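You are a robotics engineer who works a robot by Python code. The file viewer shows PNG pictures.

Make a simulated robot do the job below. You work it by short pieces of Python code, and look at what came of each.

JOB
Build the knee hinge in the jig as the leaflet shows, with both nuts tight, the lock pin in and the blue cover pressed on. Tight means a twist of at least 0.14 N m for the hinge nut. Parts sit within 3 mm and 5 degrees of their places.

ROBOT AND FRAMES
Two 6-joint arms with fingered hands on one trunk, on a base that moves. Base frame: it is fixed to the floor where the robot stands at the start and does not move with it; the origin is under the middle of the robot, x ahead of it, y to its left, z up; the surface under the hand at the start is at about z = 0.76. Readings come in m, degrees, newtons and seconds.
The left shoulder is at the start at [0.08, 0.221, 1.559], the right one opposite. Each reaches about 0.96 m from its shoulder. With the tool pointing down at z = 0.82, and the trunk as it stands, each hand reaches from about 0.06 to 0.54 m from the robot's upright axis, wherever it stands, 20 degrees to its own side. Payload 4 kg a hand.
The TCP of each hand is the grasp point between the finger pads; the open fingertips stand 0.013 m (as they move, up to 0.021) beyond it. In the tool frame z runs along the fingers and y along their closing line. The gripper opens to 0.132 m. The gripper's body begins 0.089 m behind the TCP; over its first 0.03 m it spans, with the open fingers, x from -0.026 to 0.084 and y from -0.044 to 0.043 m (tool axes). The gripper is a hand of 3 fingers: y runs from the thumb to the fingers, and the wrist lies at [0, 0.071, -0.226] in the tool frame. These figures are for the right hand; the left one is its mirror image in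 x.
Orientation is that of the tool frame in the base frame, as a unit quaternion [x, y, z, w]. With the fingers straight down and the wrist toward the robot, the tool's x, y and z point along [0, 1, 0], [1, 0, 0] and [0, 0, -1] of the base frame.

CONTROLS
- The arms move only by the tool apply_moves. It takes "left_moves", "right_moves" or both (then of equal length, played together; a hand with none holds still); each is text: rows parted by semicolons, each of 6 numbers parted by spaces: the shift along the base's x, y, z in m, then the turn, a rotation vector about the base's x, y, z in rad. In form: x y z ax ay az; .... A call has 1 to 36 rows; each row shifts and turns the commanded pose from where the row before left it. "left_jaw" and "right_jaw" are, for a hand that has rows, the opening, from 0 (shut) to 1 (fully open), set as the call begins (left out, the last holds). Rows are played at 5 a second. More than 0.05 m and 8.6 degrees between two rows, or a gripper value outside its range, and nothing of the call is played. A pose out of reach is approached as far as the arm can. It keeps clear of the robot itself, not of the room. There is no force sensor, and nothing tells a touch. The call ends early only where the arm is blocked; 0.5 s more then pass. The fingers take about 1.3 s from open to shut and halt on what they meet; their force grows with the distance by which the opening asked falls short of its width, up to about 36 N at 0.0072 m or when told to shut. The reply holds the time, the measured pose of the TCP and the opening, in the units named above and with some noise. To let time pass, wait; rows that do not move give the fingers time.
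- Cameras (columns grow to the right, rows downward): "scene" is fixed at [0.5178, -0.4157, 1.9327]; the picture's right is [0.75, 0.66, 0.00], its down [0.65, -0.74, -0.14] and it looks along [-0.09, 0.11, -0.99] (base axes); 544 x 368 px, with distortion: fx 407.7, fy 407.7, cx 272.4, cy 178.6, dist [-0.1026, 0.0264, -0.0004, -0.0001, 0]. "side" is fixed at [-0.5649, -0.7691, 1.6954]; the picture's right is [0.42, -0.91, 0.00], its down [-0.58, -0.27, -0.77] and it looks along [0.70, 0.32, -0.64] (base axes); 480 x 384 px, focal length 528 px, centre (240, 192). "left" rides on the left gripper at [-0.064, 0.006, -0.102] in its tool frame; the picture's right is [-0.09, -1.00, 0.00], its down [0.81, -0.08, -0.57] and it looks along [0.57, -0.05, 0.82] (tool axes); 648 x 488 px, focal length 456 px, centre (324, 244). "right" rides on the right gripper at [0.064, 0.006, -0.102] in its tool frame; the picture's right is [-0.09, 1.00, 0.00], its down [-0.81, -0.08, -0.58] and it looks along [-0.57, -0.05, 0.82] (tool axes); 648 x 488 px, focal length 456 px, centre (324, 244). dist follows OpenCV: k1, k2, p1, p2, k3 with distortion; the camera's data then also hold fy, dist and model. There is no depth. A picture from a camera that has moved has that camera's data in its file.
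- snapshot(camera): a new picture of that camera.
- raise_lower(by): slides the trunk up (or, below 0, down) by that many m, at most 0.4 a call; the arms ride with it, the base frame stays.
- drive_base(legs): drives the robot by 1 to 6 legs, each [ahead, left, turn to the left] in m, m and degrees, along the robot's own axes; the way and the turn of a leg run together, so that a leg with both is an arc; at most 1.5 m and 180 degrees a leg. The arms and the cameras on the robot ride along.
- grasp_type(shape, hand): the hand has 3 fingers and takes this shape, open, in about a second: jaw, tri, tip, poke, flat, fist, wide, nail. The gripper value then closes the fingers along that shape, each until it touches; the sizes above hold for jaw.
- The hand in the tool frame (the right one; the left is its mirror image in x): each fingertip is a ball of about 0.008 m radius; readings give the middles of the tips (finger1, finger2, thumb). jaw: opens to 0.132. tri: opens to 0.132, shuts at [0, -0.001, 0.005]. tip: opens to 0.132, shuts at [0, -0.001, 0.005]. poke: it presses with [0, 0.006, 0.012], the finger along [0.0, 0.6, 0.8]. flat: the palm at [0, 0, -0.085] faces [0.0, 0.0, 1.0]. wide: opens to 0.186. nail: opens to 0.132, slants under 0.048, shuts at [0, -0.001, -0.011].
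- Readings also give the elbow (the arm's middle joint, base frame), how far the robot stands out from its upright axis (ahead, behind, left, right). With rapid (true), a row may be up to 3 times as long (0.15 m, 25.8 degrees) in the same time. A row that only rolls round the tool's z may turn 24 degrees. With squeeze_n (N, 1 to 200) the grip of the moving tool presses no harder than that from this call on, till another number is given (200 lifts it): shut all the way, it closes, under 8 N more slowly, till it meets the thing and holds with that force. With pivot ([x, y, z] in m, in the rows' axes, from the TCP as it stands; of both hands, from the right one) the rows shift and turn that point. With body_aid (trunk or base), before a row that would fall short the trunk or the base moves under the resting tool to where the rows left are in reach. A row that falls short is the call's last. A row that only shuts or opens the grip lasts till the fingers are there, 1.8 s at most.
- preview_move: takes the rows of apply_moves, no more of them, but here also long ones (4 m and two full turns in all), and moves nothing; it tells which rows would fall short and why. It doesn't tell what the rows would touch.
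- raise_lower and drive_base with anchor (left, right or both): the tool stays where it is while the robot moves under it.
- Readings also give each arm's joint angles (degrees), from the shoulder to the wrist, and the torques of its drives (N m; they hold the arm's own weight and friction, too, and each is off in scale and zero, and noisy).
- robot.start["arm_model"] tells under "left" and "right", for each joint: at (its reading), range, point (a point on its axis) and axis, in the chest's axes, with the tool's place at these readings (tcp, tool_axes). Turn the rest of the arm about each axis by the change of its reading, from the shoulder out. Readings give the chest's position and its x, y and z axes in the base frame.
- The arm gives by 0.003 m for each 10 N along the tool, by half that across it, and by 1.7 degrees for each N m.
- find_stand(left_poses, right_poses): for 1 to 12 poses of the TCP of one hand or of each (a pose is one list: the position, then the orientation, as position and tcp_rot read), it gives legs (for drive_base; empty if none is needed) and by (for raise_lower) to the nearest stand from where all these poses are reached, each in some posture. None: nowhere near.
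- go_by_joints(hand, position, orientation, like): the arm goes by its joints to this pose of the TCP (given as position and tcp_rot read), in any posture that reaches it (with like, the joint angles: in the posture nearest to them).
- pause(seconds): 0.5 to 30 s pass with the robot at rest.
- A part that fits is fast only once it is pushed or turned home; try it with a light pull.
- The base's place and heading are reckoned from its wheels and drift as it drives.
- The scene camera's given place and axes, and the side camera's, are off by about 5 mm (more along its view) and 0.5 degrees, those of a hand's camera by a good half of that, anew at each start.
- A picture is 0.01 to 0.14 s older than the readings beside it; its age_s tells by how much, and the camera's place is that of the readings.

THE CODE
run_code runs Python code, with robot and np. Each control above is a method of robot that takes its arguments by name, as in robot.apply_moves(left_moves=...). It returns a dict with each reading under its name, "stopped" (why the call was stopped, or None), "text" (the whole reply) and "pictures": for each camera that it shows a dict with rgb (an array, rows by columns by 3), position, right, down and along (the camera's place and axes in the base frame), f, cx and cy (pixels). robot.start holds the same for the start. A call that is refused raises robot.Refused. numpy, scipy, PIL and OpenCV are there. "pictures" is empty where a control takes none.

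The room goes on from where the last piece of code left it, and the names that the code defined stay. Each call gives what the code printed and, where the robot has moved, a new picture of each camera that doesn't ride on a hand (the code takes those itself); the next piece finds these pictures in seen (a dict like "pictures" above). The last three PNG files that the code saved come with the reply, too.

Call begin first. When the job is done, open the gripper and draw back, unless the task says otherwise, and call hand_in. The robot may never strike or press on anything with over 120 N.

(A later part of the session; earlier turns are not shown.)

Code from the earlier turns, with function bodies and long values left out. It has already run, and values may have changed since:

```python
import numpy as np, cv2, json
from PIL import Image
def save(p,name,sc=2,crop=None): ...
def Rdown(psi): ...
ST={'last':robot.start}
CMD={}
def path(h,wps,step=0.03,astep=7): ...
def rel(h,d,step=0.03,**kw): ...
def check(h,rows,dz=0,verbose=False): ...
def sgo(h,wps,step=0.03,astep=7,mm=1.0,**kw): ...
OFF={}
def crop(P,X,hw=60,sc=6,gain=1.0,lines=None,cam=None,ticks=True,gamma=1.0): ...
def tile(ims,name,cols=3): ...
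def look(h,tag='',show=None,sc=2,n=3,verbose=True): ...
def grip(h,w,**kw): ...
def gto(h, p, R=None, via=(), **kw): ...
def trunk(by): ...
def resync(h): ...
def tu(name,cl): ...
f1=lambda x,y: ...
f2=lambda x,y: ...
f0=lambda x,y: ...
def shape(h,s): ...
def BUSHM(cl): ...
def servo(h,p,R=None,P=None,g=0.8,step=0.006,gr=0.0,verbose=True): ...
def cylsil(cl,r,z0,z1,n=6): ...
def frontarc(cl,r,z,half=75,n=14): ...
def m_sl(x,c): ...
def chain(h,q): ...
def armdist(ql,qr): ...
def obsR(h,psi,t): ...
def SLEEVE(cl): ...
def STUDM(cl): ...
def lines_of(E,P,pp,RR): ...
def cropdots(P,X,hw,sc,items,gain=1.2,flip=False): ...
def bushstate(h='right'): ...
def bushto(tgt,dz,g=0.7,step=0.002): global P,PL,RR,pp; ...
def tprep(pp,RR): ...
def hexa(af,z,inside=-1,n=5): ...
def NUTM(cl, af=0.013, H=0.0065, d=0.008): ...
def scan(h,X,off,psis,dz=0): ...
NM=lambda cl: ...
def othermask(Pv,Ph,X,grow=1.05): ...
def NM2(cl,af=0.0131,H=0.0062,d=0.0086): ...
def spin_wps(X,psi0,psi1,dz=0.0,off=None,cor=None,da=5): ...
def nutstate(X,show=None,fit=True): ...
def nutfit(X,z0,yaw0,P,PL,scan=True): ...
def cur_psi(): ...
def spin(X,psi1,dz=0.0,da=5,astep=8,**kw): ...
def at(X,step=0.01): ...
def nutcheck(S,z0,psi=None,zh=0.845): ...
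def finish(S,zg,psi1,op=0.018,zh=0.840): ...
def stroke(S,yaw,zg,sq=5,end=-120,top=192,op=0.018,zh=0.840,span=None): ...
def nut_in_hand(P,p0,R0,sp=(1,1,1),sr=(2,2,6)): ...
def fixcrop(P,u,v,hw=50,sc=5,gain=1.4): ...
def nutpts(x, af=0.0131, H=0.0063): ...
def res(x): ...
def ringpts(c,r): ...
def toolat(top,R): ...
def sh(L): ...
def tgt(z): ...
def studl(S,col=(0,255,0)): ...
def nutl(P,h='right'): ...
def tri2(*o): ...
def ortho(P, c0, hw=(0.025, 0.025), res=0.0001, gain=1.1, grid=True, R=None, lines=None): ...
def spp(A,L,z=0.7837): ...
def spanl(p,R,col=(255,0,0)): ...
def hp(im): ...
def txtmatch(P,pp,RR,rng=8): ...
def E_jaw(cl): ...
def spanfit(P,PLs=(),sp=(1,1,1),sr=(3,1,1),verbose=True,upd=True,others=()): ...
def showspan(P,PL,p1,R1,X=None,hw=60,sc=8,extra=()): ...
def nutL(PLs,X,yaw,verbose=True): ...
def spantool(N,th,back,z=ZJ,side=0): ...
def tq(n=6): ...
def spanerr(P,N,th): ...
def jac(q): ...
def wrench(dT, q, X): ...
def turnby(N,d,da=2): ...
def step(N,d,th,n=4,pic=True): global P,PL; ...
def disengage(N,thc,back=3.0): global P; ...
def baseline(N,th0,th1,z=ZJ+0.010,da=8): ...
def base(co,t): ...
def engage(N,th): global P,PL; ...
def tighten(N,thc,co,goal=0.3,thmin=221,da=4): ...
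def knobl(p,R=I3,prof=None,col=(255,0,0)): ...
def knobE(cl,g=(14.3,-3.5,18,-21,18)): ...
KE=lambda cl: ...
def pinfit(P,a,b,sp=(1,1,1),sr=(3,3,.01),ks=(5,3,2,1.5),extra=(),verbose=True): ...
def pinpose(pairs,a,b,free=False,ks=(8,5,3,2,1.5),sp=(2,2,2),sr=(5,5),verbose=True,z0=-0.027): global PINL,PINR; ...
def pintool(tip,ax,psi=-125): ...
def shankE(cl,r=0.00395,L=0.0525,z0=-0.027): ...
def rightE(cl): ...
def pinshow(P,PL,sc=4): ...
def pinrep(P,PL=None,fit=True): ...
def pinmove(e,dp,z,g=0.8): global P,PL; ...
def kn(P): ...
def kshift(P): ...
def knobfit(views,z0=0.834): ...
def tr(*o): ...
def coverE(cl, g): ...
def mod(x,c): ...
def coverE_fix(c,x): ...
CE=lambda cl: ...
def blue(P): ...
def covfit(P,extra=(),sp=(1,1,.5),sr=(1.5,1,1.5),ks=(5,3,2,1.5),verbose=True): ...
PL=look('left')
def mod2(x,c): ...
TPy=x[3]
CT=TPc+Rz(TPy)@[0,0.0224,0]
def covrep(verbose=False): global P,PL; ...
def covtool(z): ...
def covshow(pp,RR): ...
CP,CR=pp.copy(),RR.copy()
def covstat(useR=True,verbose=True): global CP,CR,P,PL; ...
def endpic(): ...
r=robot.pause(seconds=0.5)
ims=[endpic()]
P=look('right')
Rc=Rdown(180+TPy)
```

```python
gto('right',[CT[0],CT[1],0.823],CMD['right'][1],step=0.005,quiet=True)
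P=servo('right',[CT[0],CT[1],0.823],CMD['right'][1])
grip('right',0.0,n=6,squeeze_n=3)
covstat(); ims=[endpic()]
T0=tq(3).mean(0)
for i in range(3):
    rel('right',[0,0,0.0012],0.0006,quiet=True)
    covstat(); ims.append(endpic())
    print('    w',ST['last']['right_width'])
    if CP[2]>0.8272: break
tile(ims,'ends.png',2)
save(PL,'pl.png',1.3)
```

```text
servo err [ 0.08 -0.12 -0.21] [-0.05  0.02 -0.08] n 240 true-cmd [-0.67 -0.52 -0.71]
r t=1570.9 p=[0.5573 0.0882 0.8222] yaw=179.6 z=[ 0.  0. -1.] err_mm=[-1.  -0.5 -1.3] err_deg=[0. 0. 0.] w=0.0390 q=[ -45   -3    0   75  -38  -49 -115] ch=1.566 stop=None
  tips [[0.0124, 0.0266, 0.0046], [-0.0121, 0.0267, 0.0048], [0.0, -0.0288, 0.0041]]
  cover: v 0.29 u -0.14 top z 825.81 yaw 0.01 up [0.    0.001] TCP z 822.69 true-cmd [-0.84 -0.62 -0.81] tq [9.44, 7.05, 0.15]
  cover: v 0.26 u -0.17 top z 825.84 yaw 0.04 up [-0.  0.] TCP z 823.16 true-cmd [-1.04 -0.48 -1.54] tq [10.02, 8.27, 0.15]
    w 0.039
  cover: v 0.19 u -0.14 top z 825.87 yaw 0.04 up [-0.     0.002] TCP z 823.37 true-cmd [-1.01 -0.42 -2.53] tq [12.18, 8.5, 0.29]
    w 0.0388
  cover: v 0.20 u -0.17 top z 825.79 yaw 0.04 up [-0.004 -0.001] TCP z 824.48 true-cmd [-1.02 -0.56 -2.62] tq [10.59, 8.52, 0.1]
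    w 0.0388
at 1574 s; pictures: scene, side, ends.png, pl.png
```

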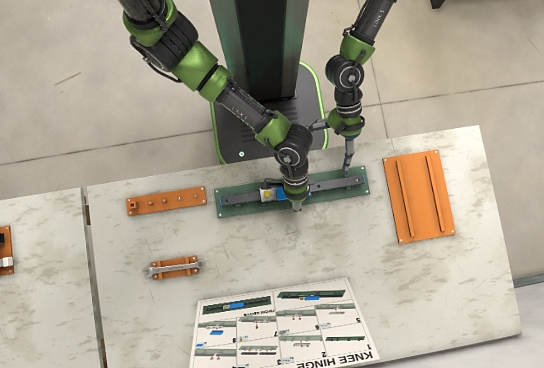

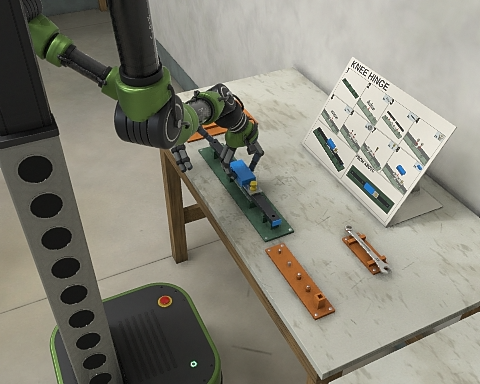

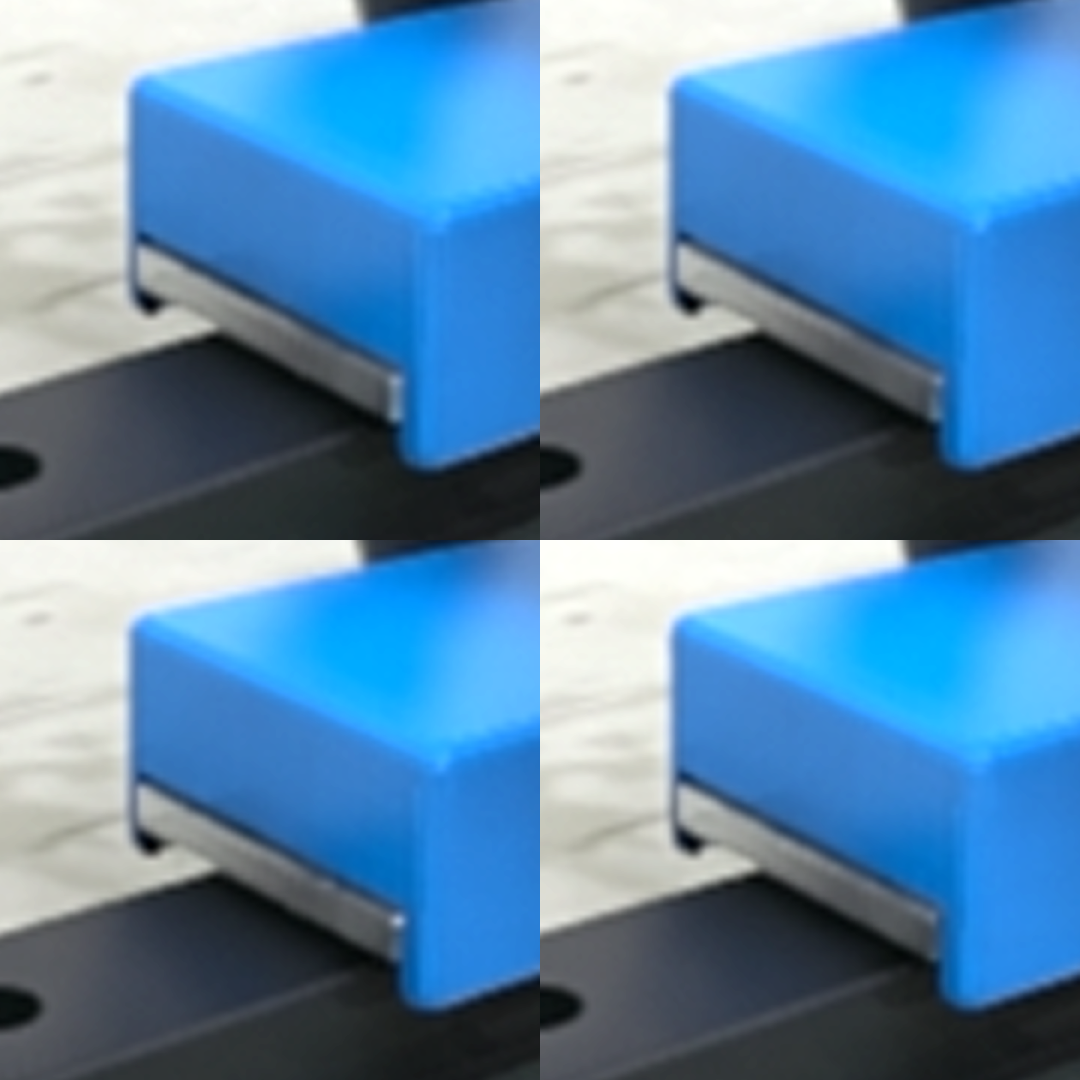

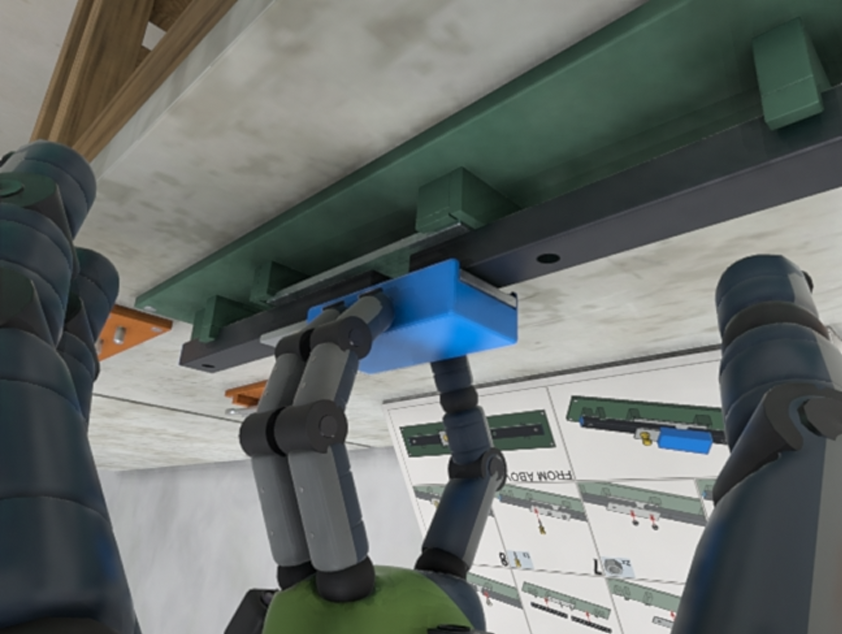

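```python
rel('right',[0,0,-0.0018],0.001,quiet=True)
grip('right',0.065,n=4)
rel('right',[0,0,0.05],0.008,quiet=True)
covstat()
print(P['tool'][0])
try:
    print(knobfit([P,PL],0.8331))
except Exception as e: print('knob',e)
save(P,'p.png',1.5);save(PL,'pl.png',1.5)
```

```text
r t=1576.6 p=[0.5569 0.0878 0.8251] yaw=179.6 z=[ 0.  0. -1.] err_mm=[-1.3 -0.8 -0.2] err_deg=[0. 0. 0.] w=0.0648 q=[ -45   -3    0   75  -38  -49 -115] ch=1.566 stop=None
  tips [[0.0126, 0.0399, 0.0065], [-0.0115, 0.0397, 0.0055], [0.0005, -0.042, 0.0041]]
  cover: v -0.34 u -0.14 top z 825.91 yaw -0.09 up [-0.003  0.001] TCP z 874.62 true-cmd [-1.52 -0.67 -0.68] tq [9.16, 7.5, 0.1]
[0.5568 0.088  0.8746]
n 39 med px 0.57 inl 0.51 x [ 0.11  0.05  0.68  5.4  -0.07 -0.  ] sd [0.5  0.71 0.22 0.94 0.82 0.01]
knob top [ -0.64 -71.9  833.78] axis [-0.001 -0.094  0.996]
(array([0.5571, 0.0163, 0.8338]), array([[ 1.    , -0.0001, -0.0011],
       [-0.0001,  0.9956, -0.0941],
       [ 0.0011,  0.0941,  0.9956]]))
at 1579 s; pictures: scene, side, p.png, pl.png
```

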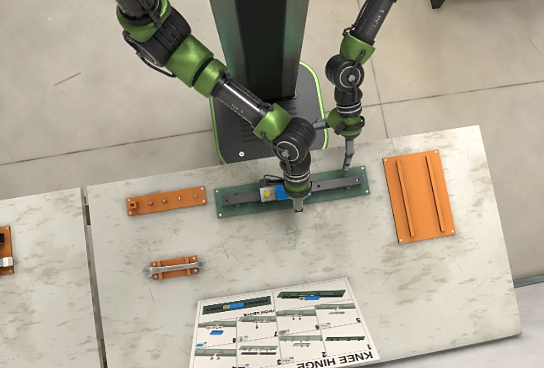

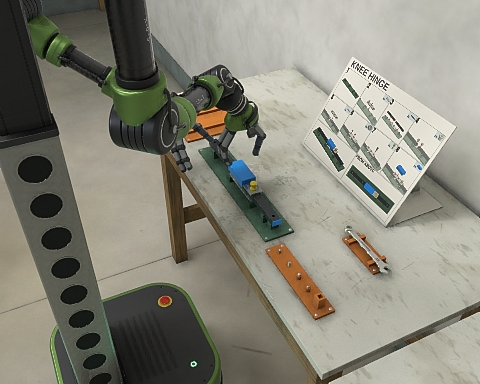

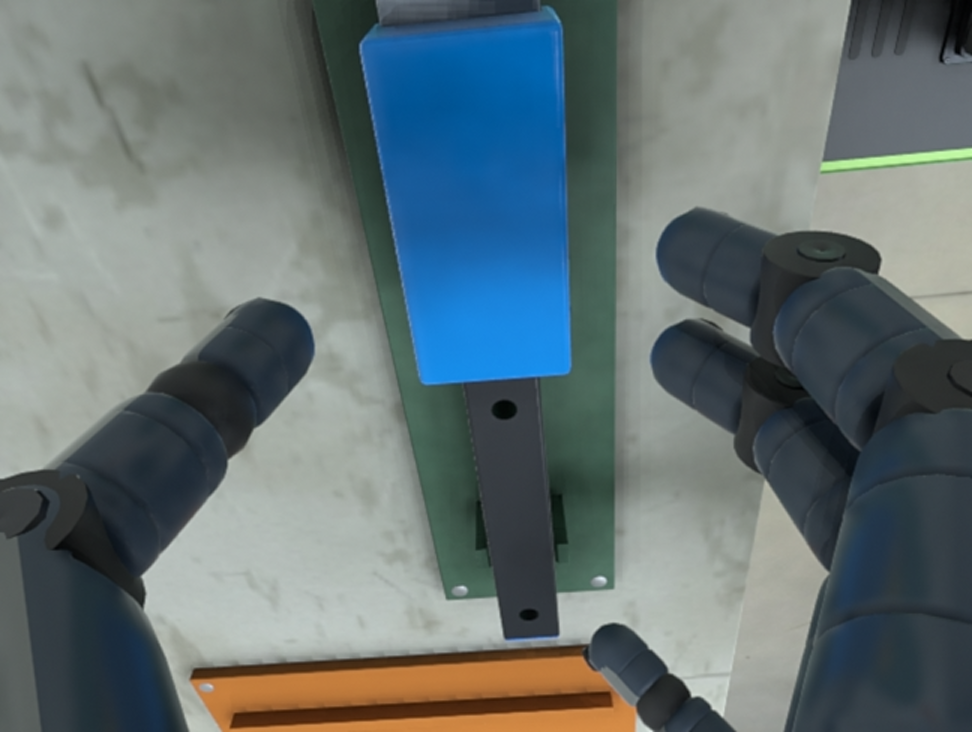

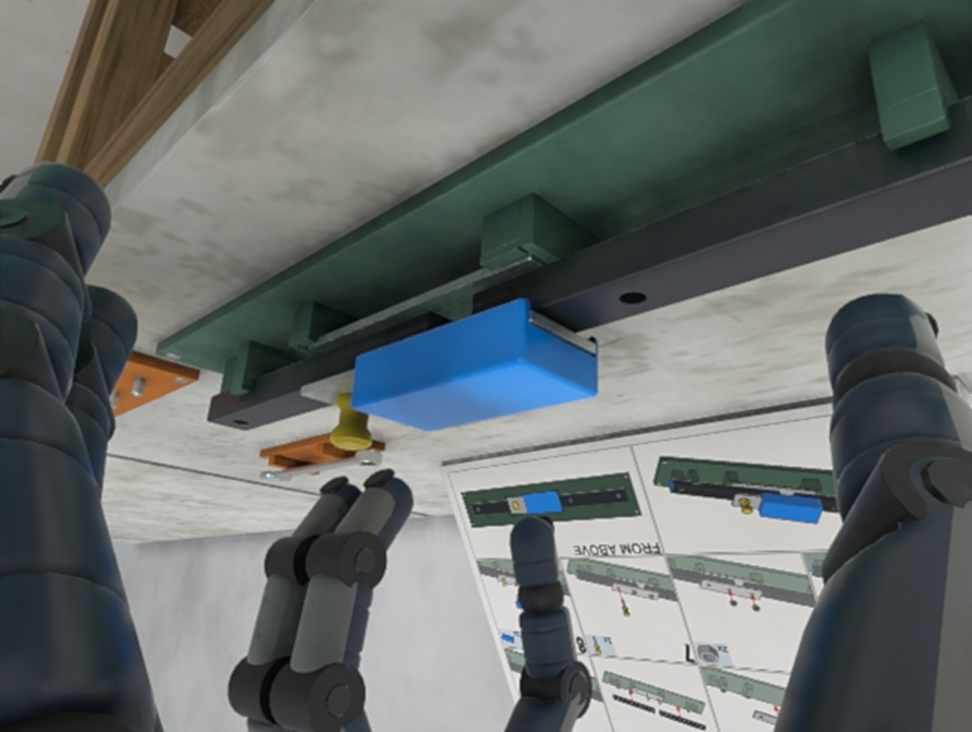

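```python
rel('right',[0,0,0.01],0.01,quiet=True)
rel('right',[0,-0.085,0],0.015)
P=look('right');PL=look('left')
knobfit([P,PL],0.8331)
covstat()
save(P,'p.png',1.5)
ims=[np.ascontiguousarray(crop(PL,np.array([0.557,0.016,0.82]),40,6,1.3,ticks=False)[::-1,::-1]),crop(P,np.array([0.557,0.016,0.82]),60,4.5,1.3,ticks=False)]
print([i.shape for i in ims])
from PIL import Image
Image.fromarray(ims[0]).save('k0.png');Image.fromarray(np.ascontiguousarray(ims[1])).save('k1.png')
```

```text
r t=1581.0 p=[0.5563 0.0043 0.8849] yaw=179.6 z=[-0.002  0.001 -1.   ] err_mm=[-2.   0.6 -0.4] err_deg=[0.  0.1 0. ] w=0.0648 q=[ -33  -14    0   96  -27  -51 -135] ch=1.566 stop=None
#711 right n=643 e=0.07 d=[ 0.52 -0.8  -0.64 -0.01 -0.01 -0.03] tool=[557.55   2.39 884.51] true-cmd=[-0.73 -1.29 -0.8 ] [ 0.01  0.06 -0.02]
#712 left n=61 e=0.10 d=[-0.75 -0.52 -0.51 -0.03  0.02  0.02] tool=[468.67 184.54 850.63] true-cmd=[ 0.77 -1.35  1.27] [ 0.35  0.29 -0.08]
n 80 med px 0.16 inl 0.76 x [ 0.47  0.22  0.02  0.1  -0.39 -0.  ] sd [0.04 0.05 0.05 0.19 0.2  0.01]
knob top [ -0.28 -71.73 833.12] axis [-0.007 -0.002  1.   ]
  cover: v -0.33 u 0.08 top z 825.96 yaw -0.10 up [0.001 0.001] TCP z 884.50 true-cmd [-0.73 -1.29 -0.81] tq [4.68, 7.86, 0.33]
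Traceback (most recent call last):
  File "code199", line 7, in <module>
    ims=[np.ascontiguousarray(crop(PL,np.array([0.557,0.016,0.82]),40,6,1.3,ticks=False)[::-1,::-1]),crop(P,np.array([0.557,0.016,0.82]),60,4.5,1.3,ticks=False)]
                                                                                                     ~~~~^^^^^^^^^^^^^^^^^^^^^^^^^^^^^^^^^^^^^^^^^^^^^^^^^^^^^^^
  File "code22", line 10, in crop
    im=cv2.warpAffine(P['rgb'],M,(2*hw*sc,2*hw*sc),flags=cv2.INTER_CUBIC)
cv2.error: OpenCV(4.12.0) :-1: error: (-5:Bad argument) in function 'warpAffine'
> Overload resolution failed:
>  - Can't parse 'dsize'. Sequence item with index 0 has a wrong type
>  - Can't parse 'dsize'. Sequence item with index 0 has a wrong type
at 1581 s; pictures: scene, side, p.png
```

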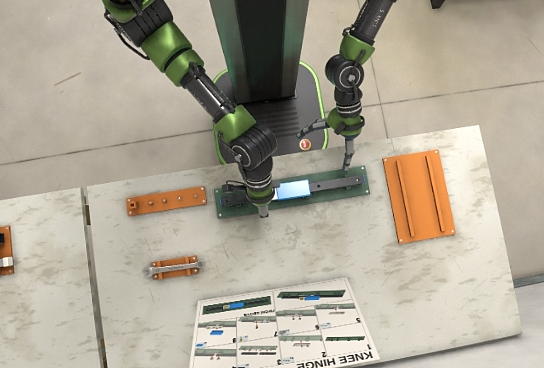

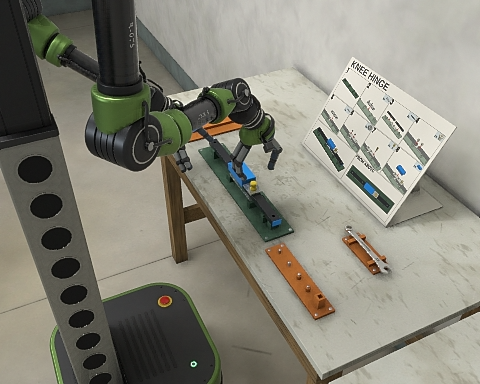

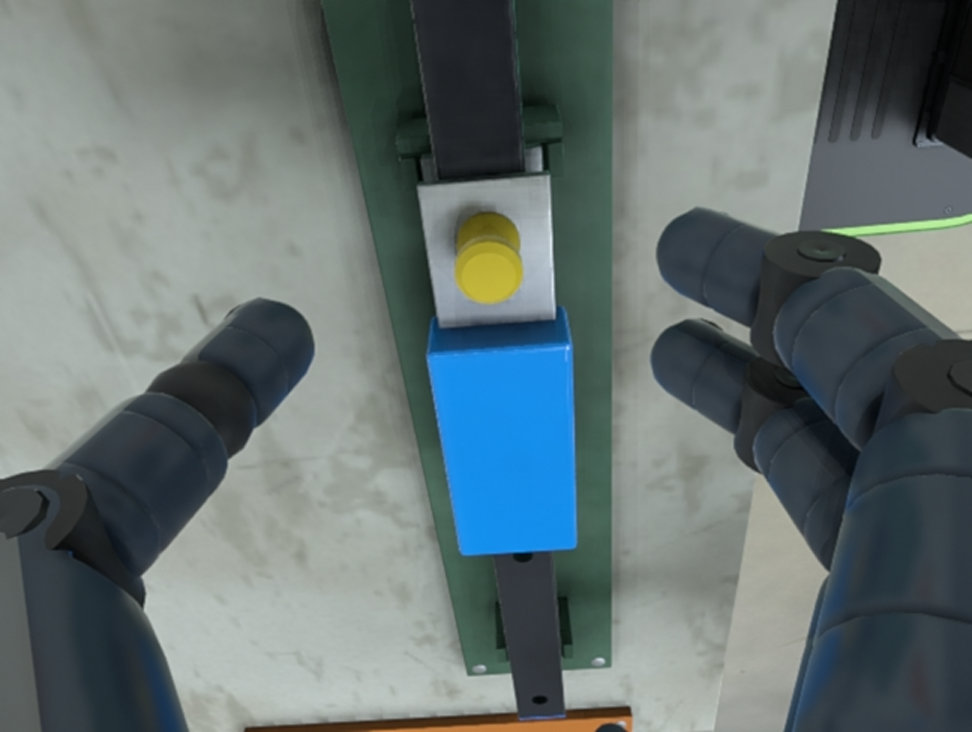

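```python
rel('right',[0,0,0.05],0.015)
grip('right',0.132,n=2,squeeze_n=20)
rel('left',[-0.01,0.02,0.08],0.015)
P=look('right');PL=look('left')
save(P,'p.png',1.5);save(PL,'pl.png',1.5)
```

```text
r t=1582.3 p=[0.5567 0.0018 0.9351] yaw=179.5 z=[ 0.  0. -1.] err_mm=[-1.6 -1.9 -0.2] err_deg=[ 0.   0.  -0.1] w=0.0649 q=[ -33  -15    0  106  -25  -58 -140] ch=1.566 stop=None
r t=1583.5 p=[0.5571 0.0019 0.9352] yaw=179.6 z=[ 0.  0. -1.] err_mm=[-1.2 -1.7 -0.1] err_deg=[0. 0. 0.] w=0.1309 q=[ -33  -15    0  106  -25  -58 -140] ch=1.566 stop=None
  tips [[0.012, 0.0734, 0.0052], [-0.0121, 0.074, 0.0049], [0.0002, -0.0747, 0.0037]]
l t=1585.3 p=[0.4574 0.2032 0.9311] yaw=-138.1 z=[ 0.38  -0.421 -0.823] err_mm=[-0.5 -2.6  1.7] err_deg=[ 0.4  0.2 -0.1] w=0.1318 q=[-31 -43   0 114 -51 -38 -62] ch=1.566 stop=None
#715 right n=1176 e=0.06 d=[ 0.27  0.11 -0.28  0.01  0.03 -0.08] tool=[557.44   2.52 934.57] true-cmd=[-0.84 -1.16 -0.73] [-0.07  0.02 -0.06]
#716 left n=315 e=0.05 d=[-0.21 -0.9  -0.03 -0.06  0.07 -0.02] tool=[458.86 203.93 930.97] true-cmd=[ 0.96 -1.95  1.61] [ 0.29  0.35 -0.16]
at 1585 s; pictures: scene, side, p.png, pl.png
```

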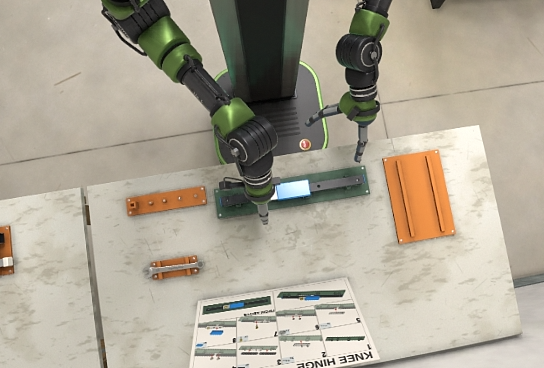

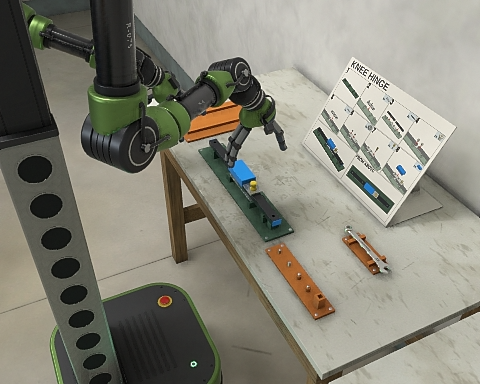

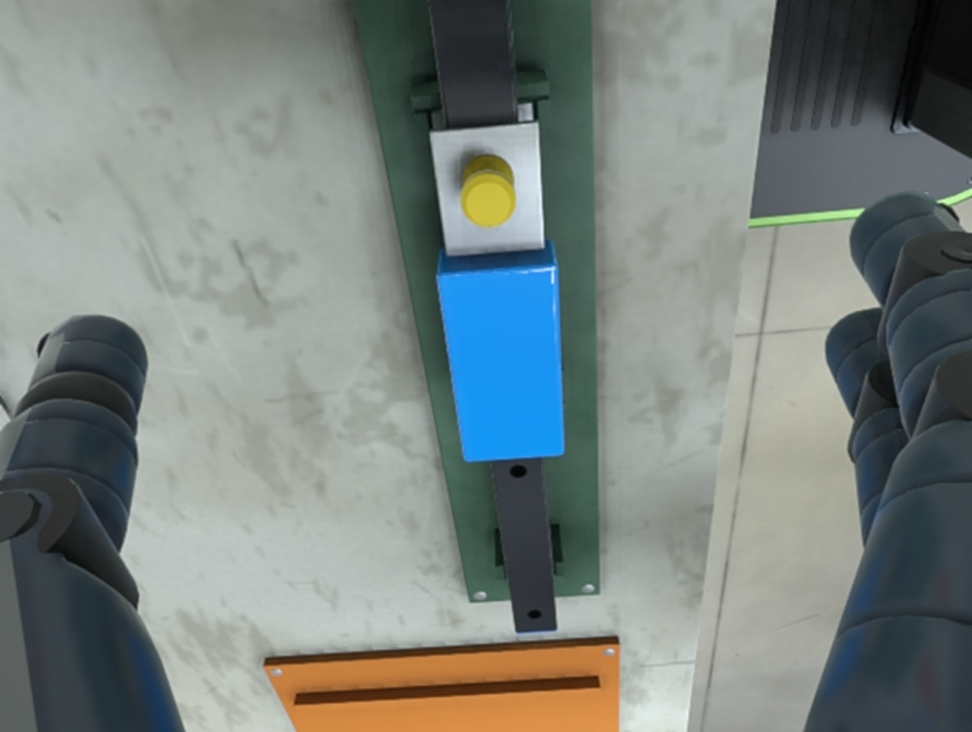

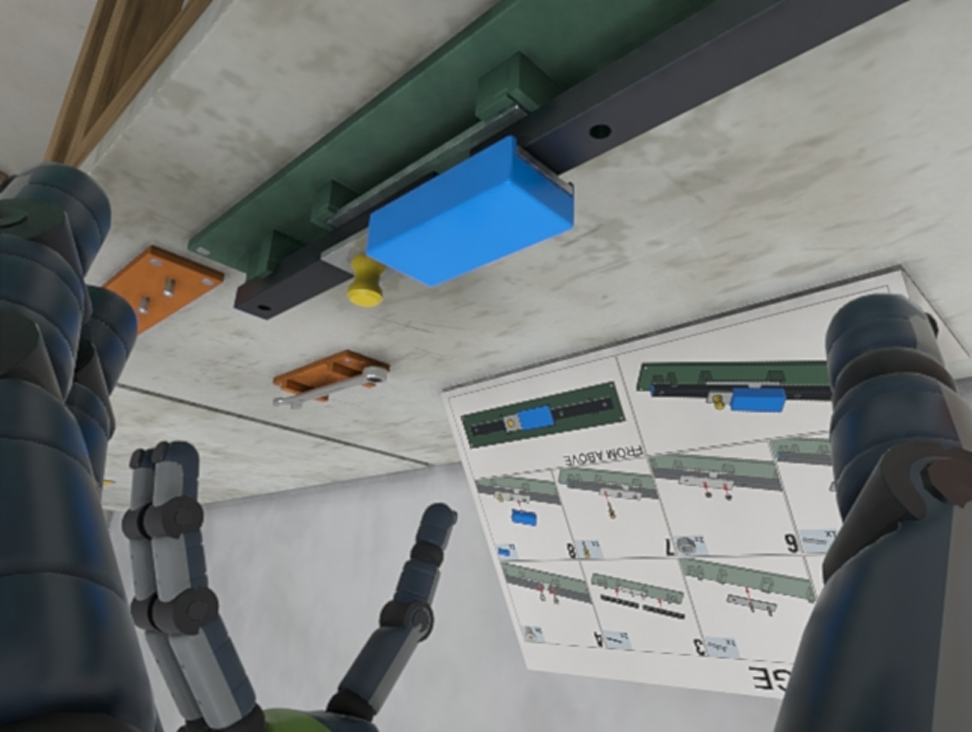

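```python
best=None
for psi in (150,120,90):
    for p in ([0.47,-0.17,0.97],[0.45,-0.2,0.95]):
        rows=path('right',[(np.array(p),Rdown(psi))],0.025,6)
        print(psi,p,end=' ');m=check('right',rows)
```

```text
150 [0.47, -0.17, 0.97] right worst margin (np.float64(6.2), 'row', 7, 'of', 8, 'j', 3, array([  -5.,  -34.,    0.,  124.,  -26.,  -58., -137.])) end [  -5.  -34.    0.  124.  -26.  -58. -137.]
150 [0.45, -0.2, 0.95] right worst margin (np.float64(8.4), 'row', 9, 'of', 10, 'j', 3, array([   6.,  -37.,    0.,  122.,  -20.,  -49., -148.])) end [   6.  -37.    0.  122.  -20.  -49. -148.]
120 [0.47, -0.17, 0.97] right worst margin (np.float64(8.7), 'row', 9, 'of', 10, 'j', 3, array([ -12.,  -29.,    0.,  121.,  -38.,  -80., -105.])) end [ -12.  -29.    0.  121.  -38.  -80. -105.]
120 [0.45, -0.2, 0.95] right worst margin (np.float64(10.2), 'row', 9, 'of', 10, 'j', 3, array([  -4.,  -33.,    0.,  120.,  -37.,  -71., -109.])) end [  -4.  -33.    0.  120.  -37.  -71. -109.]
90 [0.47, -0.17, 0.97] right worst margin (np.float64(12.3), 'row', 14, 'of', 15, 'j', 3, array([ -13.,  -24.,    0.,  118.,  -40., -101.,  -83.])) end [ -13.  -24.    0.  118.  -40. -101.  -83.]
90 [0.45, -0.2, 0.95] right worst margin (np.float64(13.3), 'row', 14, 'of', 15, 'j', 3, array([ -6., -27.,   0., 117., -40., -93., -86.])) end [ -6. -27.   0. 117. -40. -93. -86.]
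at 1585 s; pictures: none, as the robot has not moved
```

```python
sgo('right',[(np.array([0.45,-0.2,0.95]),Rdown(125))],step=0.02,astep=5)
sgo('left',[(CMD['left'][0]+[-0.02,0.03,0.02],CMD['left'][1])],step=0.015)
robot.pause(seconds=2)
P=look('right');PL=look('left')
S=robot.snapshot(camera='scene')['pictures']['scene']['rgb'];D=robot.snapshot(camera='side')['pictures']['side']['rgb']
import cv2
from PIL import Image
a=cv2.resize(S[130:350,110:470],None,fx=3,fy=3,interpolation=cv2.INTER_CUBIC)[::-1,::-1]
Image.fromarray(np.ascontiguousarray(a)).save('scene_final.png')
b=cv2.resize(D[50:330,160:470],None,fx=3,fy=3,interpolation=cv2.INTER_CUBIC)
Image.fromarray(b).save('side_final.png')
save(P,'p.png',1.5)
```

```text
r t=1589.1 p=[ 0.4504 -0.2012  0.9492] yaw=125.2 z=[-0.003  0.    -1.   ] err_mm=[ 0.4 -1.2 -0.8] err_deg=[0.  0.2 0.2] w=0.1309 q=[  -2  -34    0  121  -36  -67 -114] ch=1.566 stop=None
l t=1590.3 p=[0.4389 0.2318 0.9523] yaw=-138.3 z=[ 0.379 -0.422 -0.823] err_mm=[ 1.  -4.1  2.9] err_deg=[ 0.4  0.2 -0.3] w=0.1318 q=[-12 -49   0 119 -38 -26 -85] ch=1.567 stop=None
#717 right n=1238 e=0.04 d=[ 0.38 -0.34 -0.04 -0.04  0.12 -0.06] tool=[ 449.43 -201.9   949.62] true-cmd=[-0.57 -1.9  -0.38] [0.   0.05 0.12]
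#718 left n=432 e=0.04 d=[-0.39 -0.42  0.51 -0.07  0.06  0.04] tool=[439.02 233.8  952.42] true-cmd=[ 1.11 -2.08  3.06] [ 0.31  0.29 -0.17]
at 1592 s; pictures: scene, side, scene_final.png, side_final.png, p.png
```

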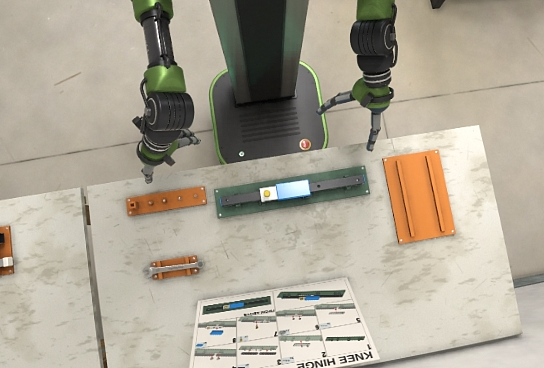

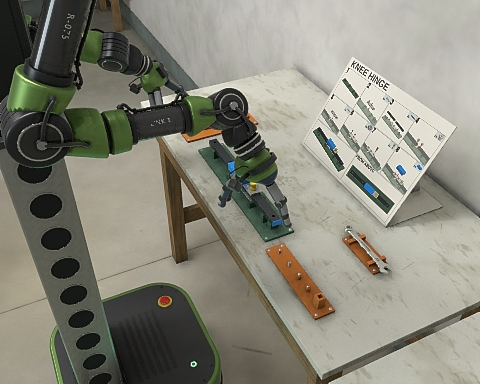

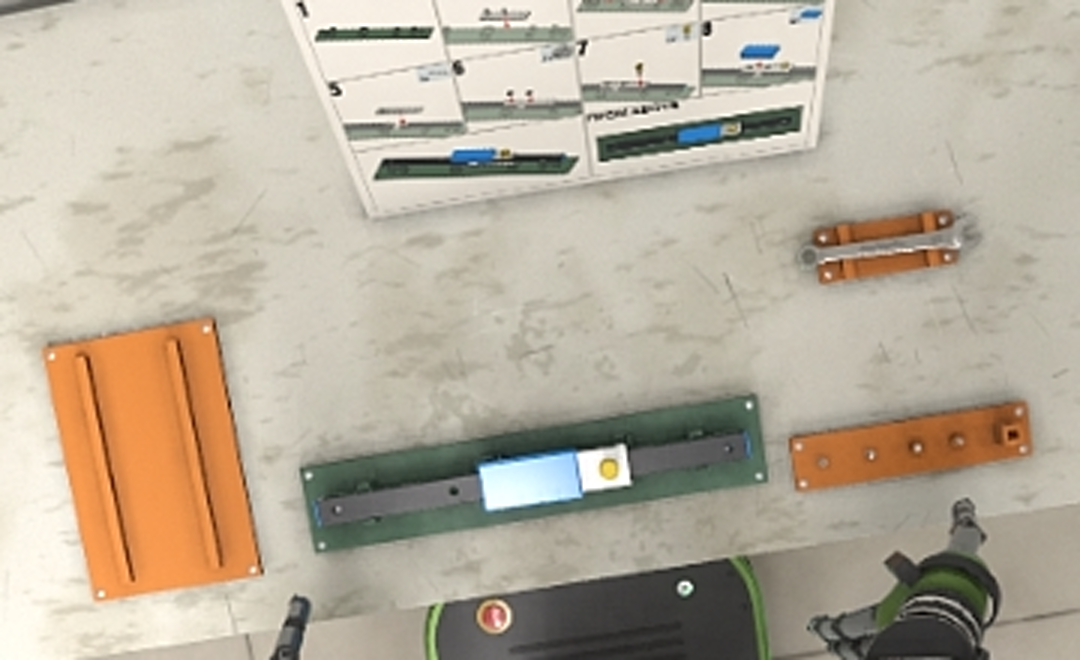

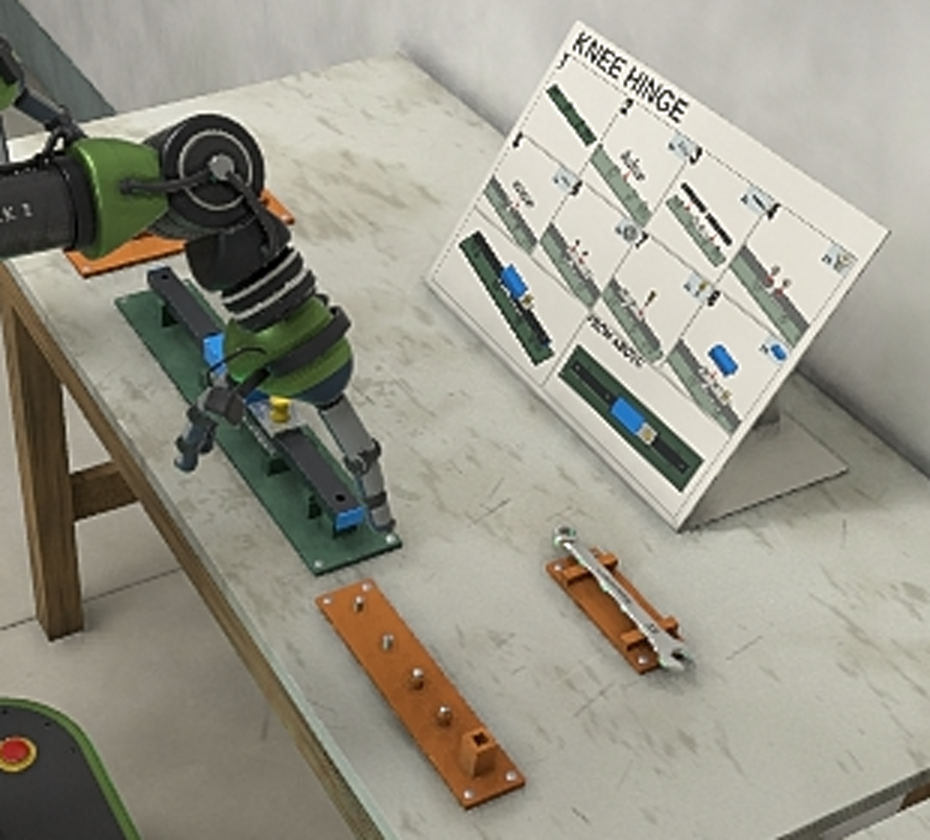

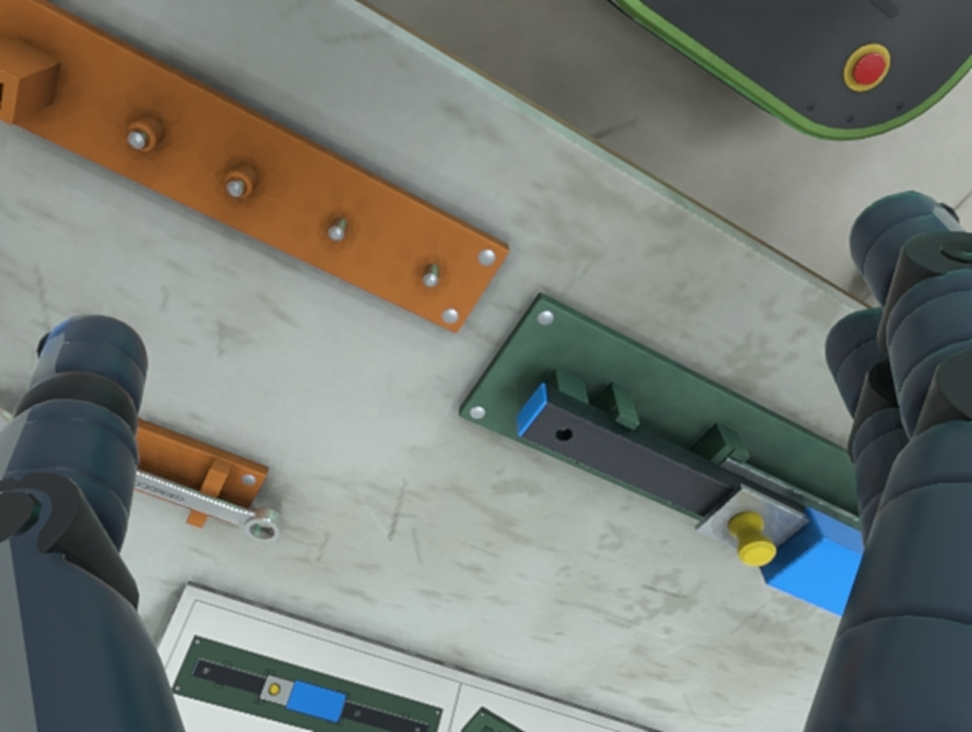

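Request:
hand_in()

```text
Handed in.
```

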